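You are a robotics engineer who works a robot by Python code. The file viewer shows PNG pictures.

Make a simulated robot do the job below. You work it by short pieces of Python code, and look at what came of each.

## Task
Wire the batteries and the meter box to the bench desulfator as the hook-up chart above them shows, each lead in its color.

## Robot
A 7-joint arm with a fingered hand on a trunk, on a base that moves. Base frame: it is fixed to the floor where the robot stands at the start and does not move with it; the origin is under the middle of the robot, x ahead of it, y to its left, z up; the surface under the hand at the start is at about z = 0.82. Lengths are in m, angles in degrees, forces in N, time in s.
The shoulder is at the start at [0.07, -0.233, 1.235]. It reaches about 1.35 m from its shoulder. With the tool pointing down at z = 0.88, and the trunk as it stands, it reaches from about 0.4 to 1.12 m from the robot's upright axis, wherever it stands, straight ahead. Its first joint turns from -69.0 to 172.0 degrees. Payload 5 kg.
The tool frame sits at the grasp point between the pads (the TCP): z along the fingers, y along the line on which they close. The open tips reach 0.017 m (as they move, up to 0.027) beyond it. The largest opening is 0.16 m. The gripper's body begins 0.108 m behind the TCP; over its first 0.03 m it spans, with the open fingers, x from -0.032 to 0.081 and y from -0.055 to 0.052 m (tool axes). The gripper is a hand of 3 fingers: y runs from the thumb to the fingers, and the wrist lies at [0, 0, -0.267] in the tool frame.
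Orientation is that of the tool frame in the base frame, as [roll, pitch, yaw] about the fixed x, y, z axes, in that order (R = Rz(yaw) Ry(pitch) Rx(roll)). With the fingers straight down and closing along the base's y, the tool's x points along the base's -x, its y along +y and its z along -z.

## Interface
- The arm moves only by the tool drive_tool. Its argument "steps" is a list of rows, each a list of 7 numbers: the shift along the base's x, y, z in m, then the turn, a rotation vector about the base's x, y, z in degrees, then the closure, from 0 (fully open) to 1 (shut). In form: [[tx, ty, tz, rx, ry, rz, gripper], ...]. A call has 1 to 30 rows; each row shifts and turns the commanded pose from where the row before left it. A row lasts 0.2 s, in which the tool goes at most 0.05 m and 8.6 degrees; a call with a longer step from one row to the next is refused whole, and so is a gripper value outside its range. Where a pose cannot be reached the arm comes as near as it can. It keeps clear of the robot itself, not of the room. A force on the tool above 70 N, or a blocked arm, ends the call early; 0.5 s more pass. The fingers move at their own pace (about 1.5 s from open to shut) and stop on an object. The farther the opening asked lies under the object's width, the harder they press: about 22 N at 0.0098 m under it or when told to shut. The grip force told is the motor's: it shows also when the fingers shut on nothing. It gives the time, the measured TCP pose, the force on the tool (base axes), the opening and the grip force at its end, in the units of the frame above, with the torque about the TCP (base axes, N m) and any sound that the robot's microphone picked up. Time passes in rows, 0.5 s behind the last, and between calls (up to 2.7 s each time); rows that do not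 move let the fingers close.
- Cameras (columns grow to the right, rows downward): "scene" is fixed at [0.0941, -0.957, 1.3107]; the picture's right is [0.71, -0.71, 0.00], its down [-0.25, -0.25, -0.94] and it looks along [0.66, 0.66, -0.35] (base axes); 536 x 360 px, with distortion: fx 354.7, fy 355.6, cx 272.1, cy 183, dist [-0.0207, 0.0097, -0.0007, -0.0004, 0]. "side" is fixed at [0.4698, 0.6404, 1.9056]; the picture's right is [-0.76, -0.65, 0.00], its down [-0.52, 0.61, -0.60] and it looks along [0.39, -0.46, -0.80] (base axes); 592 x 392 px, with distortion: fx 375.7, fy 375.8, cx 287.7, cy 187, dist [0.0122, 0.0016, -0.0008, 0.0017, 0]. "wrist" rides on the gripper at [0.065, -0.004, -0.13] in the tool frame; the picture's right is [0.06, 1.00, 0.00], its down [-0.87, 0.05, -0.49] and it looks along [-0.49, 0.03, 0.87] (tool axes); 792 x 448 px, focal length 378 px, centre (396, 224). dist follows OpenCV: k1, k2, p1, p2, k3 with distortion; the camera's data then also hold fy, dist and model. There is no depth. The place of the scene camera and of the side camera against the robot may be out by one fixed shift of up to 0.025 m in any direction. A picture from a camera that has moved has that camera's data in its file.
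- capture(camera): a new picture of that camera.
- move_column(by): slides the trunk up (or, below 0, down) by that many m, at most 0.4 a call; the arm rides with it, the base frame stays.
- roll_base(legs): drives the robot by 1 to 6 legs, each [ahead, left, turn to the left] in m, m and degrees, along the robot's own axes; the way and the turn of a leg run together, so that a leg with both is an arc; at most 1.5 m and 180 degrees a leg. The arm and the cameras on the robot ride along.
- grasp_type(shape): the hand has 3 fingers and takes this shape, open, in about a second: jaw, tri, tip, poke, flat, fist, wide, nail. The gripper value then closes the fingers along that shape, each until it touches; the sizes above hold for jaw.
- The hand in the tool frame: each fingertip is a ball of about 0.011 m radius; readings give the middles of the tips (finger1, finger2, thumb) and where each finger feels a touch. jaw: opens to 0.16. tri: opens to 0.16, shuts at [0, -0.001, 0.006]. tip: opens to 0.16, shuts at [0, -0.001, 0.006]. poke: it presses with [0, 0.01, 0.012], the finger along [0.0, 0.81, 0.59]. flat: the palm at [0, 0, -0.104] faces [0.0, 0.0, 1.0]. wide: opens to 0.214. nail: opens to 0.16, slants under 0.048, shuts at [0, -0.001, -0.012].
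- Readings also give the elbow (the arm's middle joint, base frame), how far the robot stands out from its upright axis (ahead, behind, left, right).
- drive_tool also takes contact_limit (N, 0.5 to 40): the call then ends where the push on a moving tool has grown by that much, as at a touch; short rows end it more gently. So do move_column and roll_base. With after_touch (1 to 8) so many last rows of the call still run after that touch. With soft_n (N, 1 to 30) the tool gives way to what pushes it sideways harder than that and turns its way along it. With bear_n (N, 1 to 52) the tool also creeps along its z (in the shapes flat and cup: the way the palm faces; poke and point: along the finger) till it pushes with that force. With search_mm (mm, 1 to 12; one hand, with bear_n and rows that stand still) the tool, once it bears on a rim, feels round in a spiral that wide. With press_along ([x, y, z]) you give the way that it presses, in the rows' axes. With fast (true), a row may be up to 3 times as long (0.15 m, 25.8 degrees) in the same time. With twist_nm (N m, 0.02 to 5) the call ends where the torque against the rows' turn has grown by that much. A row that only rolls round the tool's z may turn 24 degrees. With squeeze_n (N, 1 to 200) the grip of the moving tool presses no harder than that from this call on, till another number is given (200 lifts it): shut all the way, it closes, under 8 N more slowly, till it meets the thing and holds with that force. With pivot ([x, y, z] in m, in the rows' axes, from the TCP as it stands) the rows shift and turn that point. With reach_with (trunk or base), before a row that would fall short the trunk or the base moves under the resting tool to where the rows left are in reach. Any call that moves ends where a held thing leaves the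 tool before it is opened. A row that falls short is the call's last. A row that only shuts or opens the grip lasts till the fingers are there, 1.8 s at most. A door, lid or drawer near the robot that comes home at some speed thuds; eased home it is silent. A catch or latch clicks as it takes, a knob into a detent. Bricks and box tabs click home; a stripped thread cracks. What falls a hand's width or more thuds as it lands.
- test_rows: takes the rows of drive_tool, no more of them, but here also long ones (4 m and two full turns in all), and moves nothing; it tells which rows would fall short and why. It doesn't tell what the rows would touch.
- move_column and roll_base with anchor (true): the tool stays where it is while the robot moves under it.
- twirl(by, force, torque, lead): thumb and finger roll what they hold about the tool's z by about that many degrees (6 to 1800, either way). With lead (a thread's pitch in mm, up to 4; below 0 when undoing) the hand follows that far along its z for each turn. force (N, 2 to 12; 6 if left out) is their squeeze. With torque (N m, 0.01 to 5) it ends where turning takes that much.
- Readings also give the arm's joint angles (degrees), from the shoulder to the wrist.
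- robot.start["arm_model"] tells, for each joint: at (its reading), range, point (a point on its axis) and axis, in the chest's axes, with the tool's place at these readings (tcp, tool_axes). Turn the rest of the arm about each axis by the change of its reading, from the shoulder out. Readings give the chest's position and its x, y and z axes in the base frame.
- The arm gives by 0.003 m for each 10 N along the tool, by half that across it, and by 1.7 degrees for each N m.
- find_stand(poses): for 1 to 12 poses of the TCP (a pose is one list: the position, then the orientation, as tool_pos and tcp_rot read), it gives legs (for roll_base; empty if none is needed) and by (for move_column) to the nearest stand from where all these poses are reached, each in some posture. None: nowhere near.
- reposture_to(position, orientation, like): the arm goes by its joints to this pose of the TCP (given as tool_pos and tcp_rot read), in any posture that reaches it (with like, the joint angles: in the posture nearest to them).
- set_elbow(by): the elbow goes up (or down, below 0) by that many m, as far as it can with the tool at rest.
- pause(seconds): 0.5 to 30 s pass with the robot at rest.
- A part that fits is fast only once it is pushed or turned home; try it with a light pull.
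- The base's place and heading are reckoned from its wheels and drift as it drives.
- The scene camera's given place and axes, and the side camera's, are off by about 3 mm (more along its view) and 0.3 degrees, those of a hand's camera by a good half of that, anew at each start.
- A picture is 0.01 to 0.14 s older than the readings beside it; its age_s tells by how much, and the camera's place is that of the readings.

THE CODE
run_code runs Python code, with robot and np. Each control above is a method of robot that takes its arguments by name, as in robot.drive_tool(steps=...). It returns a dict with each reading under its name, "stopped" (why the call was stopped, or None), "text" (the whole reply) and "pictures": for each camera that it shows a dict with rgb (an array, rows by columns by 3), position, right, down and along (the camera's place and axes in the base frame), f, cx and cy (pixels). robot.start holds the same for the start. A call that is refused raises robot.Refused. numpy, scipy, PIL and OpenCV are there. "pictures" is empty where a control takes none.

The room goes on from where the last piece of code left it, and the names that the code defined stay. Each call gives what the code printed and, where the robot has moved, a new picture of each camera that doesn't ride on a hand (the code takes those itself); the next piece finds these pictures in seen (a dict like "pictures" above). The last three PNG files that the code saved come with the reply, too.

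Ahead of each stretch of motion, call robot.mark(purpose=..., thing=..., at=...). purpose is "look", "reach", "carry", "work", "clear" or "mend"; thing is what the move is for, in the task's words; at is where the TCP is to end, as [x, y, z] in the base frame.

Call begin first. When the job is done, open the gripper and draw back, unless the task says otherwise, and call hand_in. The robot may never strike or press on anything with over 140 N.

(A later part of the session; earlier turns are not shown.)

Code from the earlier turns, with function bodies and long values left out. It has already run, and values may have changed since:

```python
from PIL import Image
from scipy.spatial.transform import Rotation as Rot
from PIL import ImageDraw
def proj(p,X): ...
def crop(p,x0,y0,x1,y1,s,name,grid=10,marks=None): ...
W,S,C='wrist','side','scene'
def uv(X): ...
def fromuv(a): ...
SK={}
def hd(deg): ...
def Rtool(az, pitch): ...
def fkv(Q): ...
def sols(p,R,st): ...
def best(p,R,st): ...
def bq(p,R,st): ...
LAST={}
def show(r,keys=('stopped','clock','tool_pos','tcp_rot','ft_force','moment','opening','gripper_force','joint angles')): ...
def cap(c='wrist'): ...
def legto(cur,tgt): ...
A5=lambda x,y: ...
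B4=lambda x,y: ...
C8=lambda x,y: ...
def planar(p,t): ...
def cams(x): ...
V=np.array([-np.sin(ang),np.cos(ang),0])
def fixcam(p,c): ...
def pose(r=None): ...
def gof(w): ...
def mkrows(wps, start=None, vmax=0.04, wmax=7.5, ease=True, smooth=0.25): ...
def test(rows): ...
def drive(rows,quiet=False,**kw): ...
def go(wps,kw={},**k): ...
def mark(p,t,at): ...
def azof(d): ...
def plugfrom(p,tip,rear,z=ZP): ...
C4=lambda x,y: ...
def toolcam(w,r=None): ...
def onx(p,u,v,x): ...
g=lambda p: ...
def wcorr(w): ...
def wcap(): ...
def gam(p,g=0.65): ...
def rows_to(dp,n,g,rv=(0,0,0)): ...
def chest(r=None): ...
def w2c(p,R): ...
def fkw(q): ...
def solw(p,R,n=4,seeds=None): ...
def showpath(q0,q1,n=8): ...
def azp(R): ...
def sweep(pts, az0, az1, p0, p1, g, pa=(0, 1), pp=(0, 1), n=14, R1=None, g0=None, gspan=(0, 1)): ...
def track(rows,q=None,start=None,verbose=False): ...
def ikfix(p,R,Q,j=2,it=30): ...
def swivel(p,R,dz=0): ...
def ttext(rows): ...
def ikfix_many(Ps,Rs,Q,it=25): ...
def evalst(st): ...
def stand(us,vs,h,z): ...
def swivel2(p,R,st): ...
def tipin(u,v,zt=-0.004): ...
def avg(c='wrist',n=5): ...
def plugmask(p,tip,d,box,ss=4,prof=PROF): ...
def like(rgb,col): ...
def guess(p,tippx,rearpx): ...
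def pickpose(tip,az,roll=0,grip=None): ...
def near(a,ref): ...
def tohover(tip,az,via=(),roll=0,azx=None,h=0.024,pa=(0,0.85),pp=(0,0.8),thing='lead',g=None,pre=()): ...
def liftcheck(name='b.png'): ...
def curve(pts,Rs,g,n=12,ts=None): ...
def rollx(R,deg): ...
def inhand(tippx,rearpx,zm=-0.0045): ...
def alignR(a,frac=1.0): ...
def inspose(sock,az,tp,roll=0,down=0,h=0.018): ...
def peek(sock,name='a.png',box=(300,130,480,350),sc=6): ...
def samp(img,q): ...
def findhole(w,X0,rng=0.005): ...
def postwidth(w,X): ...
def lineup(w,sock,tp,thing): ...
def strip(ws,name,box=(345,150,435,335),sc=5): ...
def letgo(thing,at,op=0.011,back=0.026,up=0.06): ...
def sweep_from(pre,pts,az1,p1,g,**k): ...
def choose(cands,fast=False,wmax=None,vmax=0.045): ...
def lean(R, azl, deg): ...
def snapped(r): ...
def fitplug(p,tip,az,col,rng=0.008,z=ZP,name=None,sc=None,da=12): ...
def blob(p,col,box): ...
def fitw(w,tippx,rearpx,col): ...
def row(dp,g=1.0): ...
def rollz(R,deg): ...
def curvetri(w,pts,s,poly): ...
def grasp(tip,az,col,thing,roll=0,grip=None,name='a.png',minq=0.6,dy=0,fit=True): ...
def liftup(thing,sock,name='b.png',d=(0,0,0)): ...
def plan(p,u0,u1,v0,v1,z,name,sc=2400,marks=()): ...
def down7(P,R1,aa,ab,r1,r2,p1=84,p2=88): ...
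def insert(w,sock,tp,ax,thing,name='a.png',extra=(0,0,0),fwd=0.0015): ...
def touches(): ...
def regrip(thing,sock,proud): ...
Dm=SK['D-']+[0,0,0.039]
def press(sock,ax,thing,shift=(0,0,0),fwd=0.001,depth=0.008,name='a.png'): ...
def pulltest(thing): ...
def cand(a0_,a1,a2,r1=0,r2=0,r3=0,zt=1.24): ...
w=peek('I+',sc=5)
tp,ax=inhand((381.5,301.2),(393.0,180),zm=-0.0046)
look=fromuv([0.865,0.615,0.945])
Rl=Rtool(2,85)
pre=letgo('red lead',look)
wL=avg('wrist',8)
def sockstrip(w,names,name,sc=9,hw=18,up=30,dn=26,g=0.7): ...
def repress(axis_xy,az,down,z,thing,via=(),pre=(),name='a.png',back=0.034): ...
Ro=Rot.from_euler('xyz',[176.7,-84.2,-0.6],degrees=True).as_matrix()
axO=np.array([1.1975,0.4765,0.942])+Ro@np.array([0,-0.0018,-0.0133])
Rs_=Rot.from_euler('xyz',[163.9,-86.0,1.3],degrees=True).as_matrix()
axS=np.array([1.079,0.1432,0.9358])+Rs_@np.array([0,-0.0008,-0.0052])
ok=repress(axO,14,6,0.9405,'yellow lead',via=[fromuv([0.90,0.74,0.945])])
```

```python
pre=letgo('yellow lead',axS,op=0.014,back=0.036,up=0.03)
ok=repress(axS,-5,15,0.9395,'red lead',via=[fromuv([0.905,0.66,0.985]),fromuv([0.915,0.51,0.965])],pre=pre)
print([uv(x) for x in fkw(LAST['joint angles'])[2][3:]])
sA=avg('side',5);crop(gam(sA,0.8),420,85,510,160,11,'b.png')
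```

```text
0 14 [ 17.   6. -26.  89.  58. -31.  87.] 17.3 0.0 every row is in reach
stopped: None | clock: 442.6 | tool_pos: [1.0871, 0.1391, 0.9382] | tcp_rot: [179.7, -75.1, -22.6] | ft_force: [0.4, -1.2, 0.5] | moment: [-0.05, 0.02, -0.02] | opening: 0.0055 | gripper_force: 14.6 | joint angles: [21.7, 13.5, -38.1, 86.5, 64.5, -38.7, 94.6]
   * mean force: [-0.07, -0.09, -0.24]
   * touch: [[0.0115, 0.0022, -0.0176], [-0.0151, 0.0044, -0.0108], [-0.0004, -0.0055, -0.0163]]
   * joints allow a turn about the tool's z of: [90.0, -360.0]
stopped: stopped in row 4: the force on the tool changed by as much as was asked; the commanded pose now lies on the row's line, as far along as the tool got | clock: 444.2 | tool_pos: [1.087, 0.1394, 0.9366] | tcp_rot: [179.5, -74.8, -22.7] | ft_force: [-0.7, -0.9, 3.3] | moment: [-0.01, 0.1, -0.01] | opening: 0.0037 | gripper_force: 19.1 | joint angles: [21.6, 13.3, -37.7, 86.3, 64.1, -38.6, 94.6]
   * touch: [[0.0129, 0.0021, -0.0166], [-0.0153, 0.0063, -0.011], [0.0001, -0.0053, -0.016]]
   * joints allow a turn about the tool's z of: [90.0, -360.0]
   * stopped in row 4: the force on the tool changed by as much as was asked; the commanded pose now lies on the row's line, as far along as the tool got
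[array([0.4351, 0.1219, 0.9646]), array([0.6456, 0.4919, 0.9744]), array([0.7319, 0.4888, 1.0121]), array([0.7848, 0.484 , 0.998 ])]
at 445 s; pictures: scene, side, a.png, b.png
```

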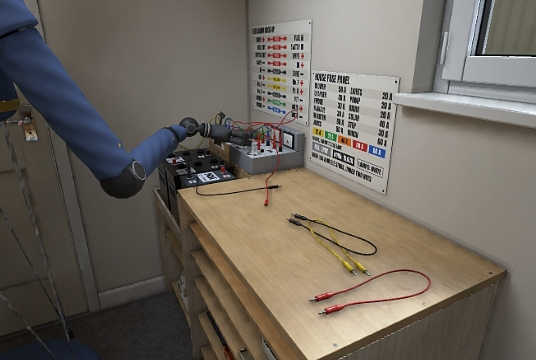

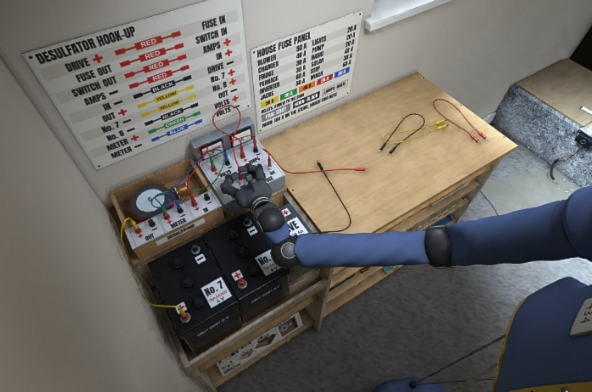

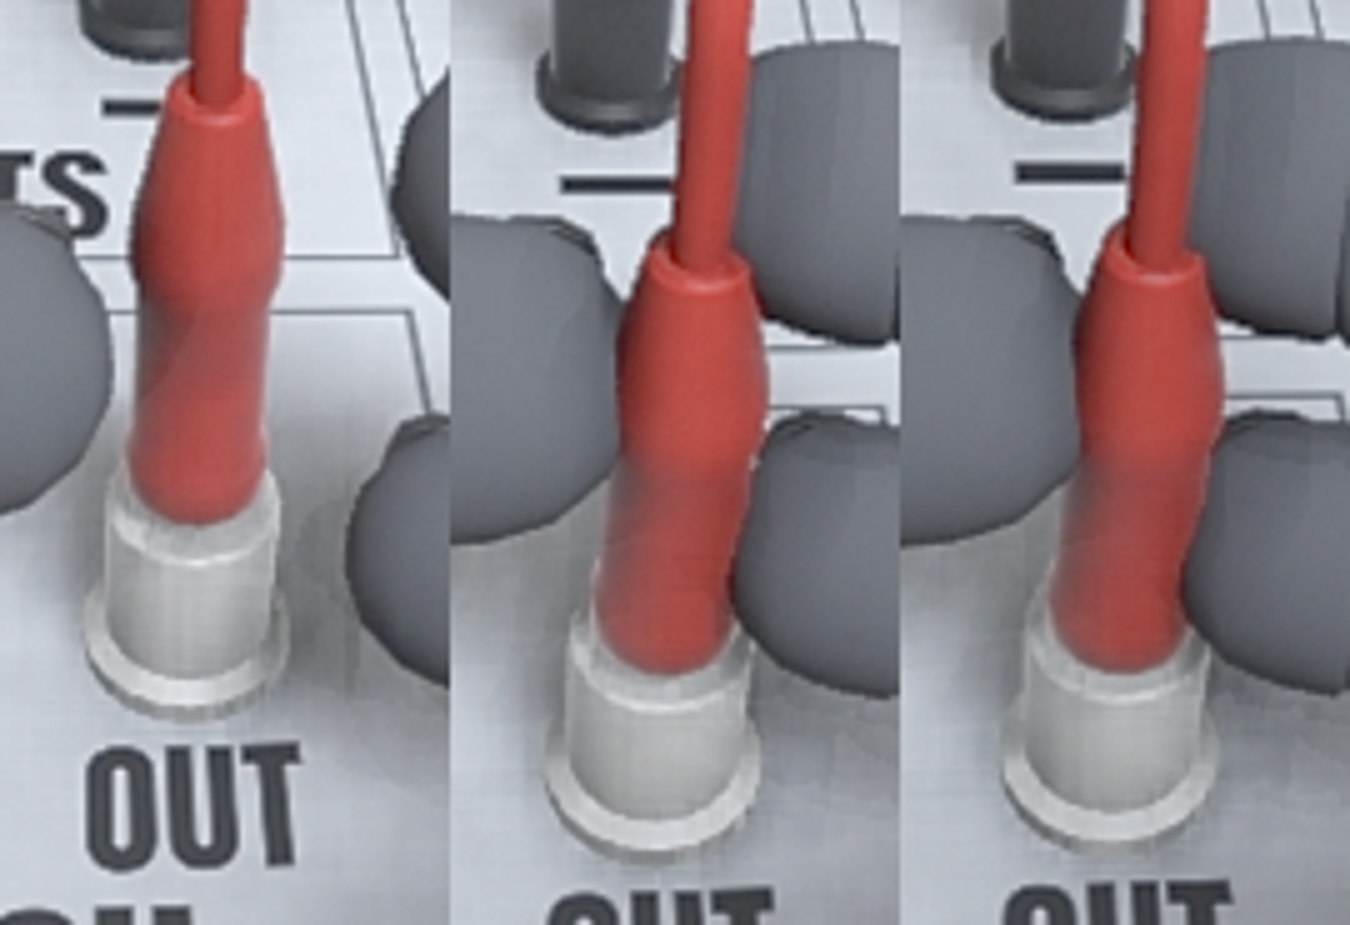

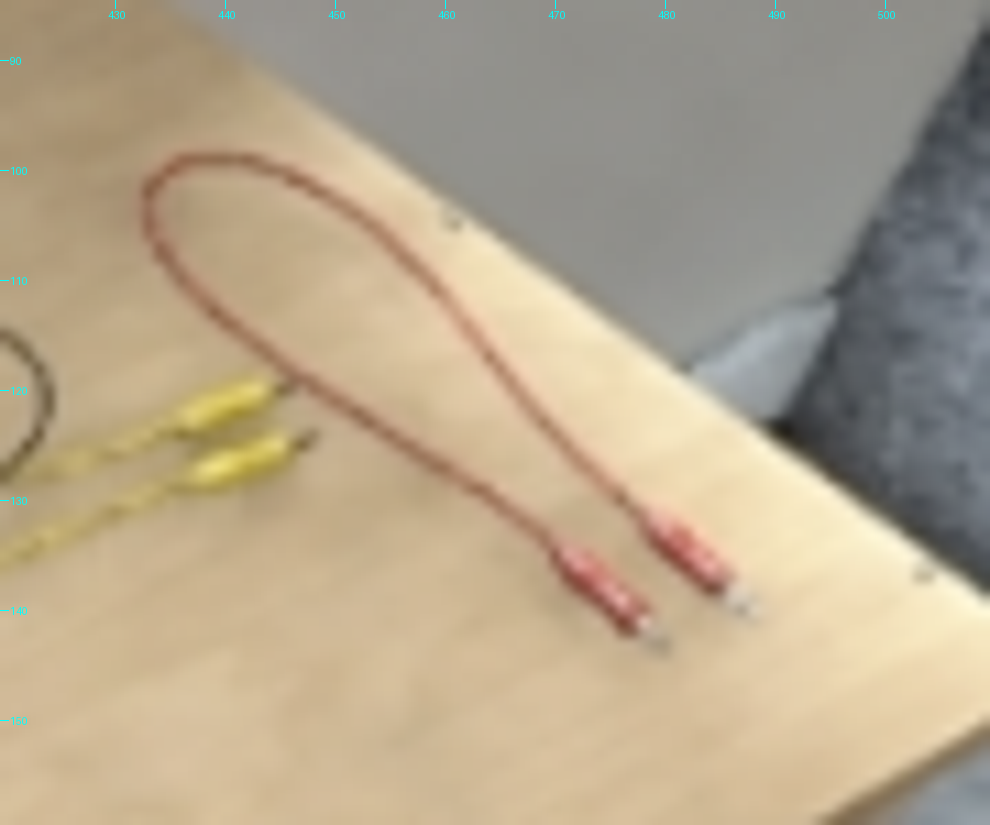

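```python
tR,aR,q=fitplug(sA,*guess(sA,(480,143.5),(469.5,134.3)),'red',name='c.png');print(uv(tR),aR,q)
tR2,aR2,q=fitplug(sA,*guess(sA,(488.2,140.5),(478,131.3)),'red');print(uv(tR2),aR2,q)
ROLL=-3.5;OPEN=0.019
p,R=pose();zb=R[:,2];pre=[(p-zb*0.036+[0,0,0.004],R,gof(0.017)),(p-zb*0.05+[0,0,0.06],R,gof(0.022))]
def allpts(rows):
    pass
for azx in (-4,356):
  for pa,pp in [((0,0.85),(0.05,0.7)),((0,0.85),(0.0,0.5)),((0.5,0.95),(0.1,0.9))]:
    wps=tohover(tR,aR,via=[fromuv([0.86,0.15,1.07]),fromuv([0.78,-0.30,1.0])],azx=azx,roll=ROLL,pre=pre,pa=pa,pp=pp)[0]
    rows=mkrows(wps,wmax=14,vmax=0.048);print(azx,len(rows),track(rows),ttext(rows)[:130])
```

```text
[ 0.7069 -0.4265  0.828 ] 177.05341421390096 0.8
[ 0.7028 -0.4641  0.828 ] 175.48579244152018 0.72
-4 26 (array([ 93.,  42., 127.,  81.,  48.,   8., -96.]), np.float64(0.0), np.float64(0.1216)) would fall short: row 9, 10, 11, 12, 13, 14, 15, 16, 17, 18, 19, 23 (row 9: the arm would meet the robot's body; short by 0.037 m 
-4 26 (array([ 93.,  43., 128.,  81.,  47.,   8., -96.]), np.float64(0.0), np.float64(0.2026)) would fall short: row 7, 8, 9, 10, 11, 12, 13, 14, 20 (row 7: the arm would meet the robot's body; short by 0.035 m and 5.0 degree
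-4 26 (array([ 92.,  42., 127.,  81.,  48.,   7., -96.]), np.float64(0.0), np.float64(0.0263)) would fall short: row 11, 12, 13, 14, 15, 16, 17, 18, 19, 20, 21, 22, 25 (row 11: the arm would meet the robot's body; short by 0.
356 34 (array([  48.,   96.,  -91.,   81.,  -49.,    7., -162.]), np.float64(0.0), np.float64(0.0244)) would fall short: row 12, 13, 14, 15 (row 12: joint 3, 5 at its end (1 is at the shoulder); short by 0.045 m and 19.0 degrees; ano
356 34 (array([  45.,   96.,  -89.,   81.,  -48.,    7., -161.]), np.float64(1.5), np.float64(0.0)) every row is in reach
356 41 (array([  41.,   69.,   61.,    2.,  -84., -115., -135.]), np.float64(0.0), np.float64(1.1493)) would fall short: row 5, 6, 7, 8, 9, 10, 11, 12, 13, 14, 15, 16, 17, 18, 19 (row 5: the arm would meet the robot's body; short by
at 445 s; pictures: scene, side, c.png
```

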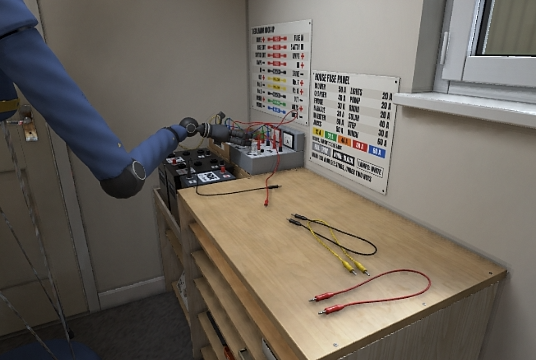

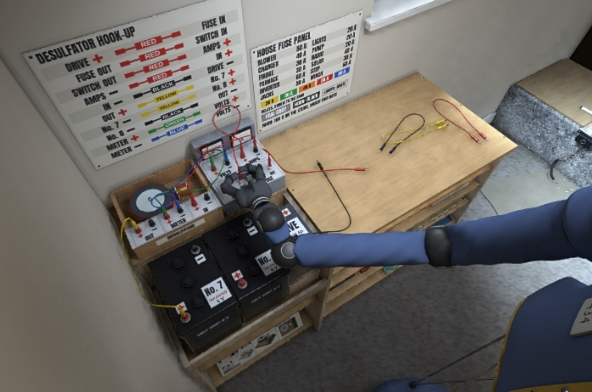

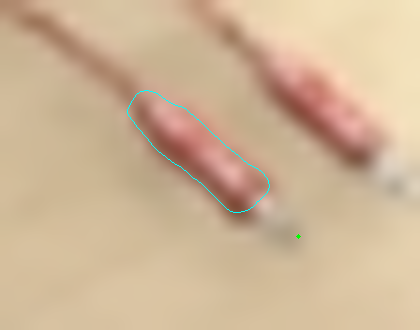

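```python
pg,_=pickpose(tR,aR,ROLL)
c=[]
for via in [[fromuv([0.90,0.17,1.05]),fromuv([0.80,-0.28,0.99])],[fromuv([0.86,0.15,1.03]),fromuv([0.78,-0.30,0.97])]]:
  for pa,pp in [((0,0.86),(0.0,0.45)),((0,0.86),(0.0,0.36))]:
    c.append(tohover(tR,aR,via=via,azx=356,roll=ROLL,pre=pre,pa=pa,pp=pp)[0])
rows=choose(c,fast=True,vmax=0.048)
letgo('red lead',pg+[0,0,0.024],op=0.014)
r=drive(rows,fast=True)
t_,a_=grasp(tR,aR,'red','red lead',roll=ROLL)
w=liftup('red lead','FIN')
```

```text
0 34 [  52.   96.  -95.   81.  -49.    7. -162.] 3.4 0.0 every row is in reach
1 34 [  52.   96.  -95.   81.  -49.    7. -162.] 3.6 0.0 every row is in reach
2 34 [  50.   96.  -93.   81.  -49.    7. -162.] 4.0 0.0 every row is in reach
3 34 [  51.   96.  -93.   81.  -49.    7. -162.] 4.3 0.0 every row is in reach
-> take 3
stopped: None | clock: 453.3 | tool_pos: [0.6233, -0.5686, 0.9471] | tcp_rot: [179.8, 0.0, -24.8] | ft_force: [-0.3, -0.1, -0.8] | moment: [0.0, -0.01, 0.0] | opening: 0.0207 | gripper_force: 0.1 | joint angles: [78.4, 100.7, -99.7, 91.0, -68.7, 1.2, -155.8]
   * joints allow a turn about the tool's z of: [330.0, -10.0]
stopped: None | clock: 455.1 | tool_pos: [0.5804, -0.6388, 0.8446] | tcp_rot: [176.3, -0.1, -20.8] | ft_force: [-0.3, -1.0, 0.7] | moment: [0.02, 0.01, -0.02] | opening: 0.0207 | gripper_force: 0.1 | joint angles: [70.1, 97.5, -108.3, 82.3, -53.2, 3.3, -163.5]
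   * joints allow a turn about the tool's z of: [340.0, -10.0]
fit [ 0.7025 -0.4247  0.828 ] 174.0 0.72 moved [-3.6  3.1]
stopped: None | clock: 458.2 | tool_pos: [0.5795, -0.633, 0.8214] | tcp_rot: [176.2, 0.1, -23.8] | ft_force: [0.1, -0.6, 2.4] | moment: [-0.12, 0.07, 0.02] | opening: 0.0034 | gripper_force: 5.5 | joint angles: [68.6, 95.8, -109.9, 81.5, -50.7, 3.7, -159.2]
   * mean force: [-0.2, -0.04, 1.04]
   * touch: [[0.0113, 0.0028, -0.0039], [-0.015, 0.0356, -0.0063], [-0.0035, -0.0067, -0.0057]]
   * joints allow a turn about the tool's z of: [330.0, -10.0]
stopped: None | clock: 459.2 | tool_pos: [0.5775, -0.6329, 0.8462] | tcp_rot: [176.3, 0.0, -23.8] | ft_force: [0.3, -0.1, -0.3] | moment: [0.0, -0.02, -0.01] | opening: 0.0013 | gripper_force: 11.4 | joint angles: [69.1, 97.5, -107.3, 82.8, -53.6, 3.2, -160.0]
   * touch: [[0.0095, 0.0028, -0.0028], [-0.0125, 0.0021, -0.0056], [-0.0045, -0.006, -0.0037]]
   * joints allow a turn about the tool's z of: [330.0, -10.0]
at 459 s; pictures: scene, side, a.png, b.png
```

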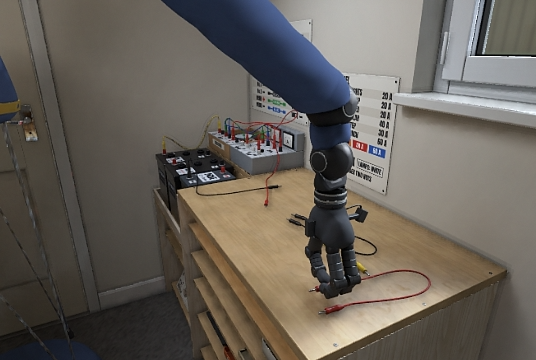

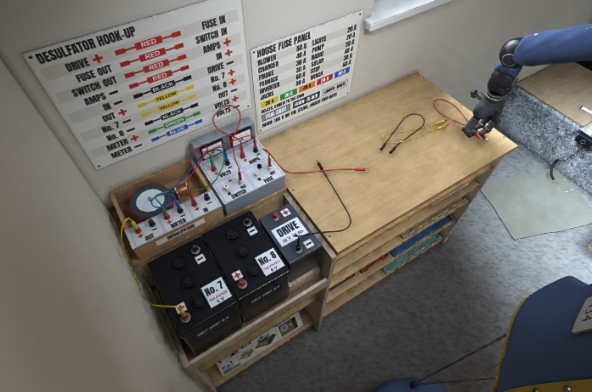

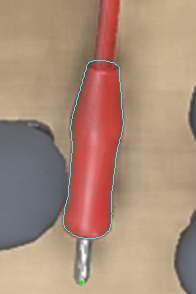

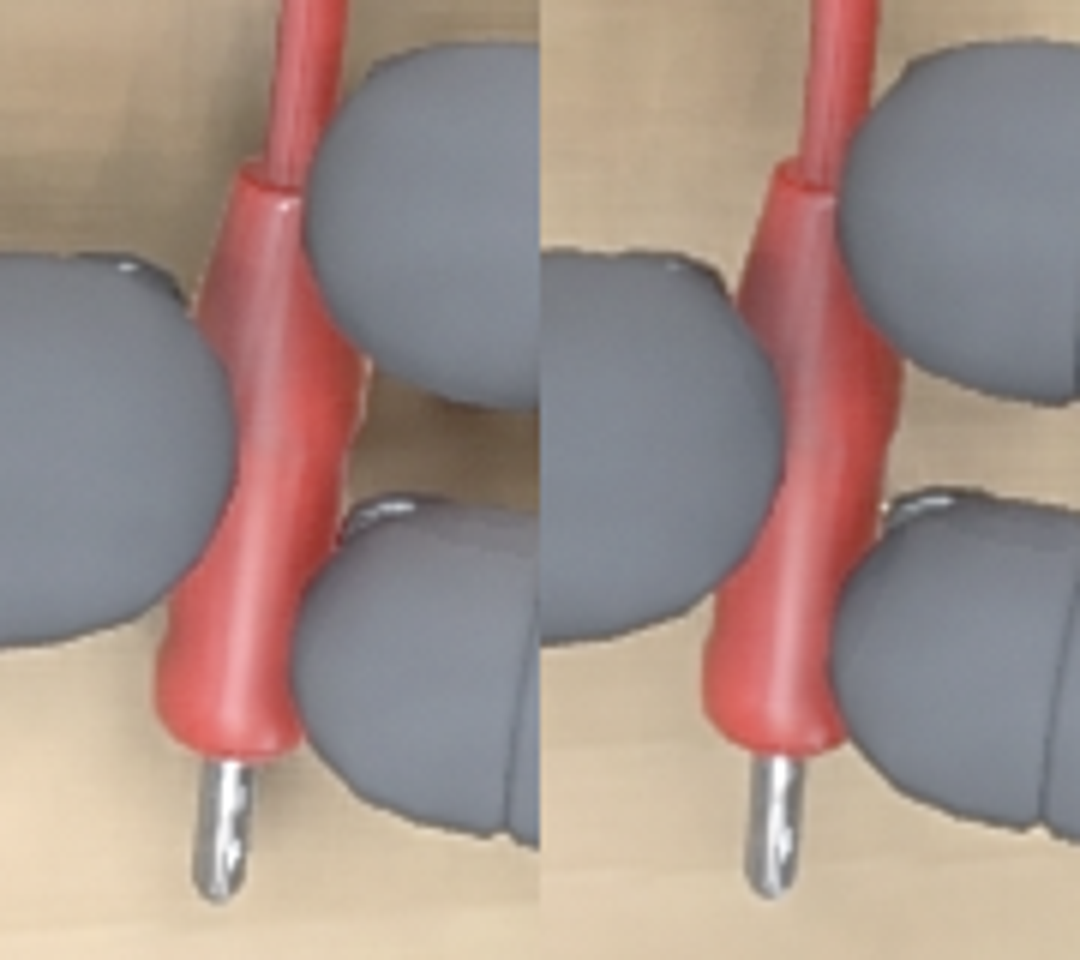

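```python
tp,ax=inhand((383.3,299.4),(391.6,178.5),zm=-0.004)
p,R=pose()
AP=fromuv([1.04,0.0,1.335])
def cand(l1,l2,a2,az_,ro):
    return curve([p,fromuv([0.78,-0.43,0.99]),fromuv([0.81,-0.44,1.17]),fromuv([0.83,-0.39,1.345]),fromuv([0.93,-0.2,1.36]),AP],[R,Rtool(270,0),lean(Rtool(190,0),-25,l1),lean(Rtool(115,0),-15,l2),Rtool(a2,58),rollz(Rtool(az_,68),ro)],1.0,n=32,ts=[0,0.13,0.27,0.42,0.66,1])
c=[cand(18,40,55,52,-8),cand(22,48,48,50,-8),cand(15,35,60,55,-8)]
rows=choose(c,fast=True,vmax=0.036);mark('carry','red lead',AP);r=drive(rows,fast=True)
sA=fixcam(cap('side'),S);cA=fixcam(cap('scene'),C)
crop(gam(sA,0.8),290,70,470,190,6,'a.png')
w=wcap();Image.fromarray(gam(w,0.8)['rgb']).save('c.png')
```

```text
tip [-0.0414 -0.0022 -0.0054] skew y -0.4  z -2.1 deg
0 36 [101.  95. -98.  97. -27.  22. 162.] 10.3 0.0 every row is in reach
1 37 [ 108.   96. -104.   98.  -28.   19.  162.] 9.7 0.0 every row is in reach
2 36 [ 94.  95. -92.  95. -27.  26. 160.] 11.7 0.0 every row is in reach
-> take 2
stopped: None | clock: 465.8 | tool_pos: [0.8597, -0.4411, 1.357] | tcp_rot: [173.7, -61.9, 47.2] | ft_force: [-0.3, 0.0, -0.2] | moment: [0.01, 0.0, 0.01] | opening: 0.0011 | gripper_force: 11.8 | joint angles: [89.7, 104.6, -79.2, 91.6, -46.8, 38.0, 152.2]
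   * touch: [[0.0095, 0.0027, -0.0034], [-0.0126, 0.003, -0.0063], [-0.0037, -0.0072, -0.006]]
   * joints allow a turn about the tool's z of: [20.0, -360.0]
stopped: None | clock: 467.9 | tool_pos: [0.9907, -0.317, 1.3345] | tcp_rot: [161.7, -66.5, 57.5] | ft_force: [-0.2, 0.1, -0.2] | moment: [-0.04, 0.03, -0.01] | opening: 0.0011 | gripper_force: 11.8 | joint angles: [88.6, 95.0, -86.1, 95.4, -27.3, 26.0, 160.6]
   * touch: [[0.0098, 0.0015, -0.0029], [-0.013, 0.0032, -0.0059], [-0.0029, -0.0057, -0.0063]]
   * joints allow a turn about the tool's z of: [10.0, -330.0]
at 470 s; pictures: scene, side, a.png, c.png
```

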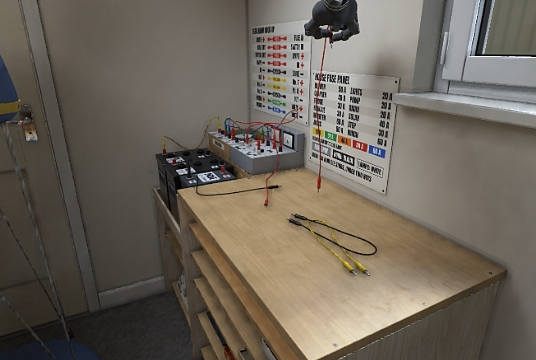

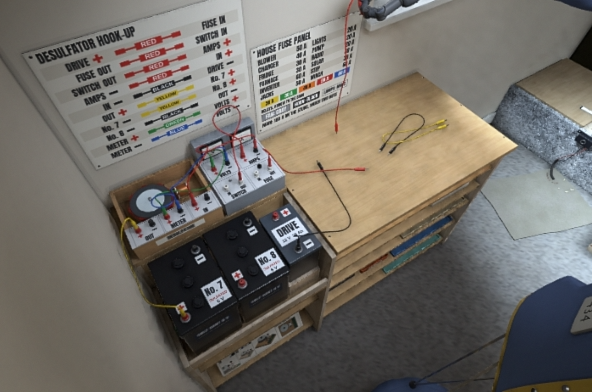

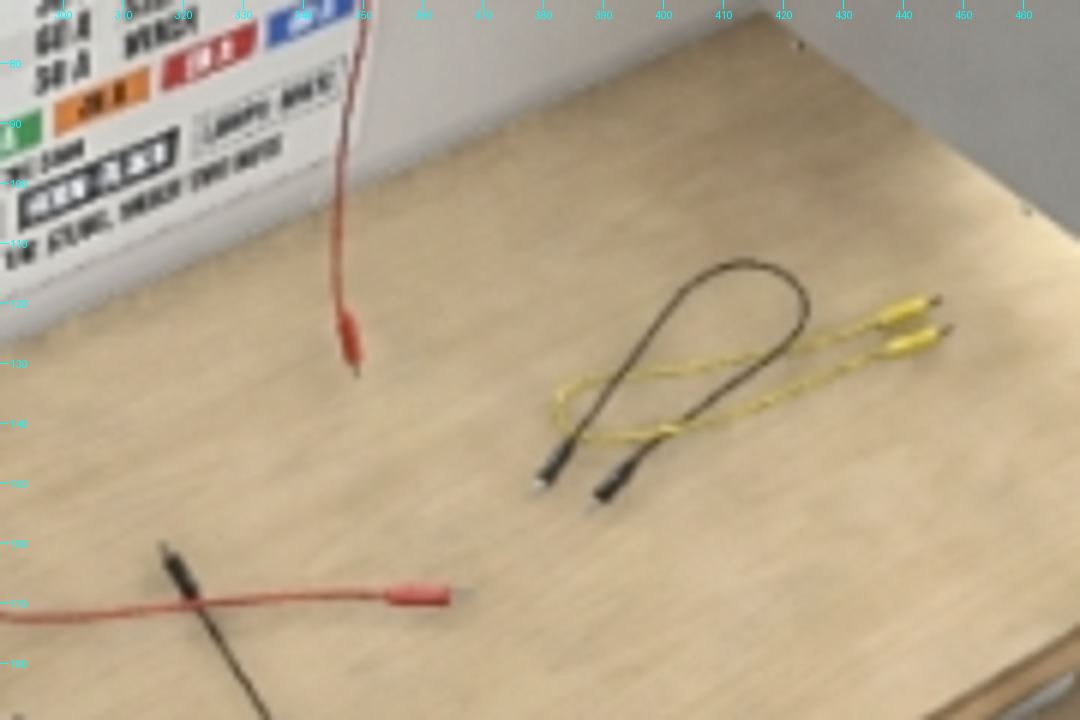

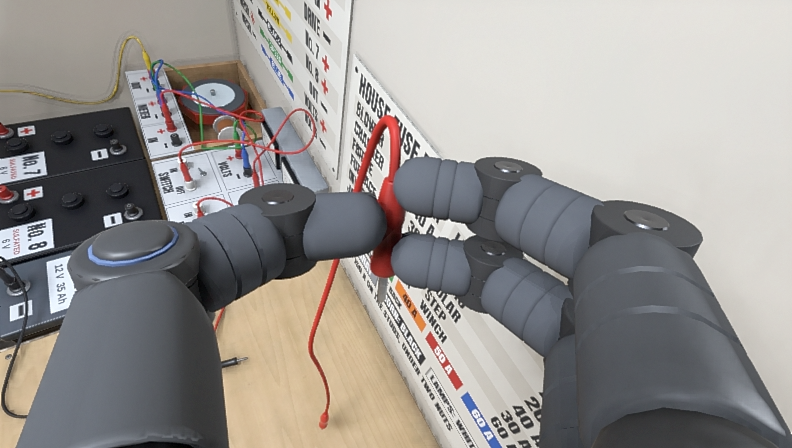

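```python
tp,ax=inhand((382.3,301.0),(391.5,178.5),zm=-0.0045)
pi_,Ri=inspose(SK['FIN'],5,tp,roll=-1.0,down=4,h=0.018);print(uv(Ri@ax))
p,R=pose()
P1=p+[0,0,-0.032]+V*0.005;R1=rollz(Rtool(54,72),-8)
first=rows_to(P1-p,3,1.0,Rot.from_matrix(R1@R.T).as_rotvec(degrees=True))
def cand(a1,a2,r1,r2):
    wps=curve([P1,P1+[0,0,-0.04]+V*0.03,fromuv([1.035,0.17,1.20]),fromuv([1.01,0.34,1.09]),pi_+[0,0,0.045],pi_],[R1,rollz(Rtool(a1,78),r1),rollz(Rtool(a2,84),r2),Ri,Ri],1.0,n=20,ts=[0,0.28,0.6,0.9,1])
    return first+mkrows(wps,start=(P1,R1),vmax=0.036,wmax=8.2)
for a in [(48,28,-8,-3),(52,32,-12,-6)]:
    rows=cand(*a);t=ttext(rows);print(len(rows),track(rows),t[:80])
    if t.startswith('every'): break
else: raise RuntimeError('no path')
mark('carry','red lead',pi_);r=drive(rows)
w=peek('FIN',sc=5);Image.fromarray(gam(w,0.8)['rgb']).save('b.png')
def armgap(X,dz=0.04,q=None):
    pts=fkw(LAST['joint angles'] if q is None else q)[2]-[0,0,dz];print([uv(x) for x in pts[3:6]])
    return [round(min(np.linalg.norm(x-X) for x in np.linspace(pts[i],pts[i+1],20)),3) for i in (3,4,5)]
print(armgap(Dm))
```

```text
tip [-0.0413 -0.0026 -0.0066] skew y -0.8  z -3.2 deg
[-0.1239 -0.0141 -0.9922]
21 (array([ 31.,  37., -66.,  93.,  67., -42., 116.]), np.float64(6.1), np.float64(0.0)) every row is in reach
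stopped: None | clock: 477.5 | tool_pos: [1.062, 0.0804, 0.9776] | tcp_rot: [165.9, -85.8, 1.0] | ft_force: [0.2, 1.6, -1.6] | moment: [0.09, -0.02, 0.0] | opening: 0.0007 | gripper_force: 12.1 | joint angles: [44.8, 40.1, -89.0, 93.2, 77.9, -51.6, 122.6]
   * touch: [[0.0091, 0.002, -0.0022], [-0.0115, 0.0037, -0.0045], [-0.003, -0.007, -0.0056]]
   * joints allow a turn about the tool's z of: [50.0, -300.0]
[array([ 0.6173, -0.0412,  1.0996]), array([0.6589, 0.3345, 0.9032]), array([0.7178, 0.3803, 0.9607])]
[np.float64(0.092), np.float64(0.075), np.float64(0.085)]
at 478 s; pictures: scene, side, a.png, b.png
```

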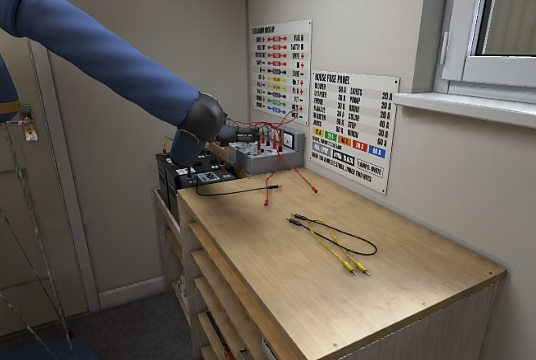

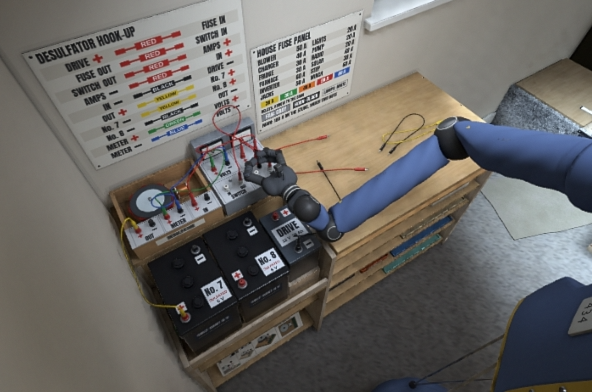

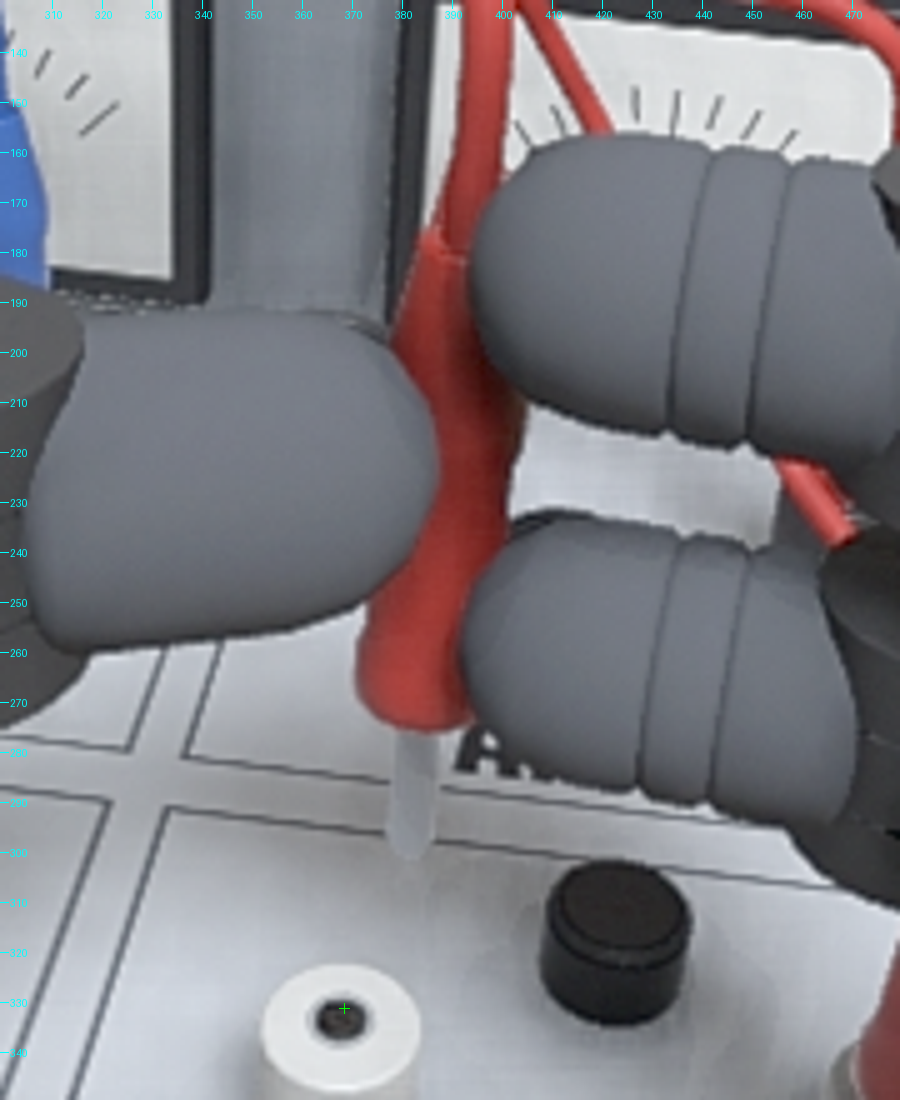

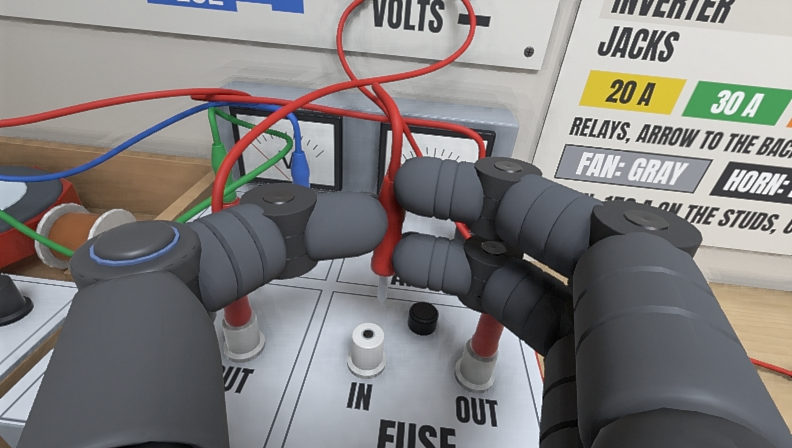

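```python
tp,ax=inhand((381.2,300.7),(391.5,178.7),zm=-0.0042)
ok=insert(w,'FIN',tp,ax,'red lead',extra=hd(5)*0.0014,fwd=0.0003)
def pulltest(thing):
    mark('work',thing,pose()[0]);F=LAST['ft_force'][2];z0=pose()[0][2];k=3200
    if F>6:
        r=drive(rows_to([0,0,F/3600],1,1.0),quiet=True);F1=r['ft_force'][2];k=np.clip((F-F1)/(F/3600)*1.3,2300,3800);F=F1
    r=LAST
    if F>-2.0: r=drive(rows_to([0,0,(F+2.8)/k],1,1.0),quiet=True)
    print('pull',r['ft_force'],'k',round(k),'rose',round(pose()[0][2]-z0,4));return r
if ok:
    w2=wcap();pulltest('red lead');strip([w2,wcap()],'b.png',sc=4)
sA=avg('side',5);crop(gam(sA,0.8),255,115,345,190,10,'c.png')
```

```text
tip [-0.0414 -0.003  -0.0062] skew y -1.3  z -3.0 deg
hole [-1.2  0.5  0. ] q 117 post [13.31  0.04] 0.71
shift [ -2.2   5.5 -15.3]
stopped: None | clock: 479.6 | tool_pos: [1.0604, 0.0842, 0.9539] | tcp_rot: [165.0, -85.8, 1.7] | ft_force: [-0.5, 2.5, 1.3] | moment: [-0.03, -0.02, -0.1] | opening: 0.0001 | gripper_force: 14.3 | joint angles: [37.3, 37.9, -78.9, 91.4, 73.8, -46.0, 120.6]
   * touch: [[0.0099, 0.0032, -0.0014], [-0.0144, 0.0025, -0.0036], [-0.0035, -0.0061, -0.004]]
   * joints allow a turn about the tool's z of: [90.0, -300.0]
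stopped: None | clock: 481.6 | tool_pos: [1.0593, 0.0859, 0.9372] | tcp_rot: [167.9, -86.2, -1.0] | ft_force: [-1.8, 1.4, 16.9] | moment: [-0.01, 0.02, 0.0] | opening: 0.0 | gripper_force: 17.7 | joint angles: [36.3, 37.1, -78.6, 89.4, 73.1, -44.5, 122.3]
   * touch: [[0.0108, 0.0026, -0.0041], [-0.0173, 0.0033, -0.0034], [-0.0007, -0.0059, -0.0056]]
   * joints allow a turn about the tool's z of: [90.0, -300.0]
   * heard: snap
SNAP
pull [-1.0, 2.7, -1.9] k 3074 rose 0.0002
at 482 s; pictures: scene, side, a.png, b.png, c.png
```

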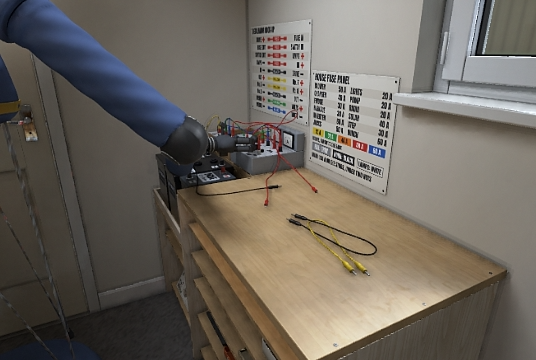

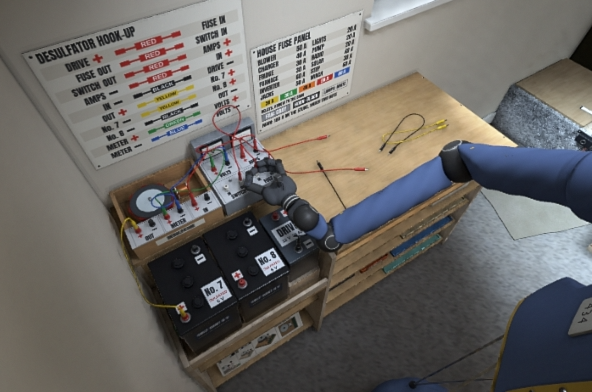

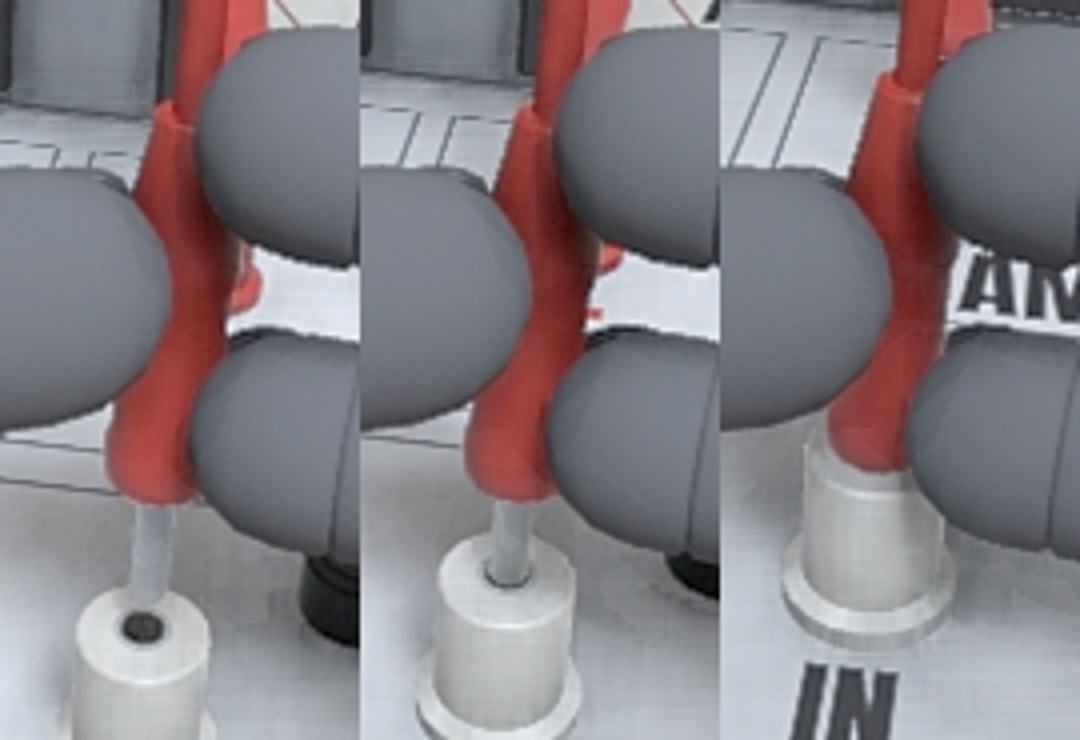

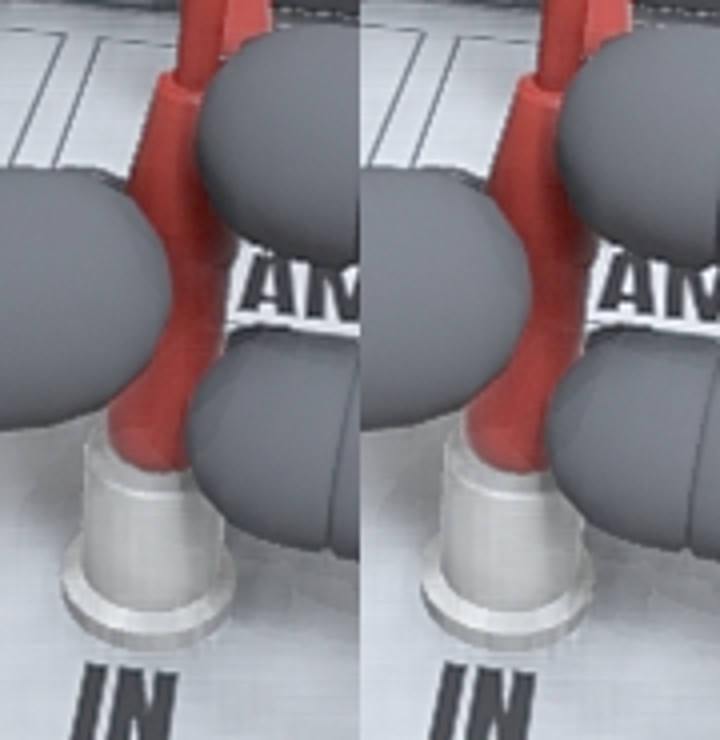

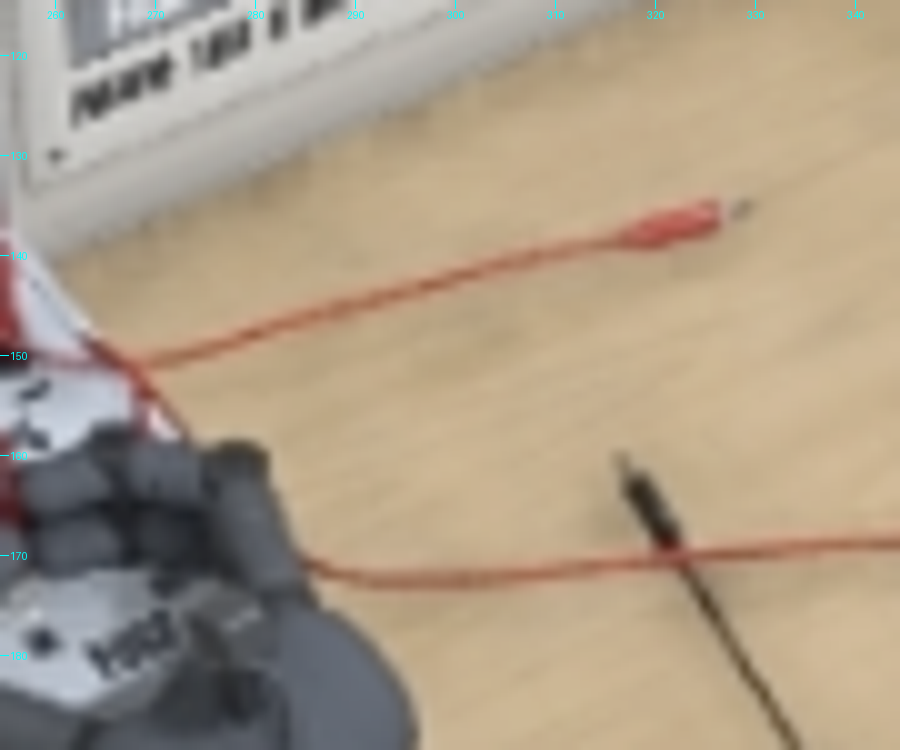

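```python
tR,aR,q=fitplug(sA,*guess(sA,(329.7,135.1),(316,138.7)),'red',name='c.png');print(uv(tR),aR,q)
OPEN=0.019
pg,Rg=pickpose(tR,aR)
pre=letgo('red lead',pg+[0,0,0.024],up=0.075)
c=[tohover(tR,aR,via=[fromuv([0.94,0.29,1.07]),fromuv([1.02,0.12,0.99])],azx=80,pre=pre,pa=pa,pp=pp)[0] for pa,pp in [((0,0.6),(0.1,0.85)),((0,0.5),(0.2,0.85))]]
rows=choose(c,vmax=0.046);r=drive(rows)
t_,a_=grasp(tR,aR,'red','red lead')
w=liftup('red lead','D+')
```

```text
[1.0496 0.0385 0.828 ] -104.15150826089238 0.96
0 21 [  77.   50. -103.   55.  -67.    6.  138.] 4.6 0.0 every row is in reach
1 22 [  78.   50. -104.   55.  -67.    6.  138.] 8.7 0.0 every row is in reach
-> take 1
stopped: None | clock: 488.1 | tool_pos: [1.0324, -0.2511, 0.8453] | tcp_rot: [-179.6, 0.1, 58.0] | ft_force: [-0.1, 0.0, 0.2] | moment: [0.01, 0.0, -0.02] | opening: 0.0189 | gripper_force: 0.0 | joint angles: [68.7, 51.5, -82.0, 54.6, -75.2, -5.7, 132.3]
   * joints allow a turn about the tool's z of: [40.0, -330.0]
fit [1.0501 0.0375 0.828 ] -103.4 0.75 moved [ 0.2 -1.1]
stopped: None | clock: 492.4 | tool_pos: [1.0338, -0.2474, 0.8198] | tcp_rot: [180.0, 0.2, 58.7] | ft_force: [-0.6, -1.5, 3.1] | moment: [-0.02, 0.0, 0.04] | opening: 0.005 | gripper_force: 4.7 | joint angles: [67.6, 50.3, -83.7, 53.1, -72.3, -5.2, 131.6]
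   * mean force: [0.03, -0.48, 1.41]
   * touch: [[0.0141, 0.0025, -0.0096], [-0.0144, 0.0027, -0.01], [-0.0006, -0.0059, -0.0087]]
   * joints allow a turn about the tool's z of: [50.0, -330.0]
stopped: None | clock: 493.4 | tool_pos: [1.0327, -0.2486, 0.8408] | tcp_rot: [180.0, 0.1, 58.7] | ft_force: [-0.7, -0.1, -0.3] | moment: [0.02, -0.02, 0.02] | opening: 0.0044 | gripper_force: 4.6 | joint angles: [68.6, 51.4, -83.0, 55.1, -74.1, -5.7, 132.5]
   * touch: [[0.0141, 0.0029, -0.0087], [-0.0137, 0.0027, -0.0088], [-0.0004, -0.0067, -0.0089]]
   * joints allow a turn about the tool's z of: [40.0, -330.0]
at 493 s; pictures: scene, side, c.png, a.png, b.png
```

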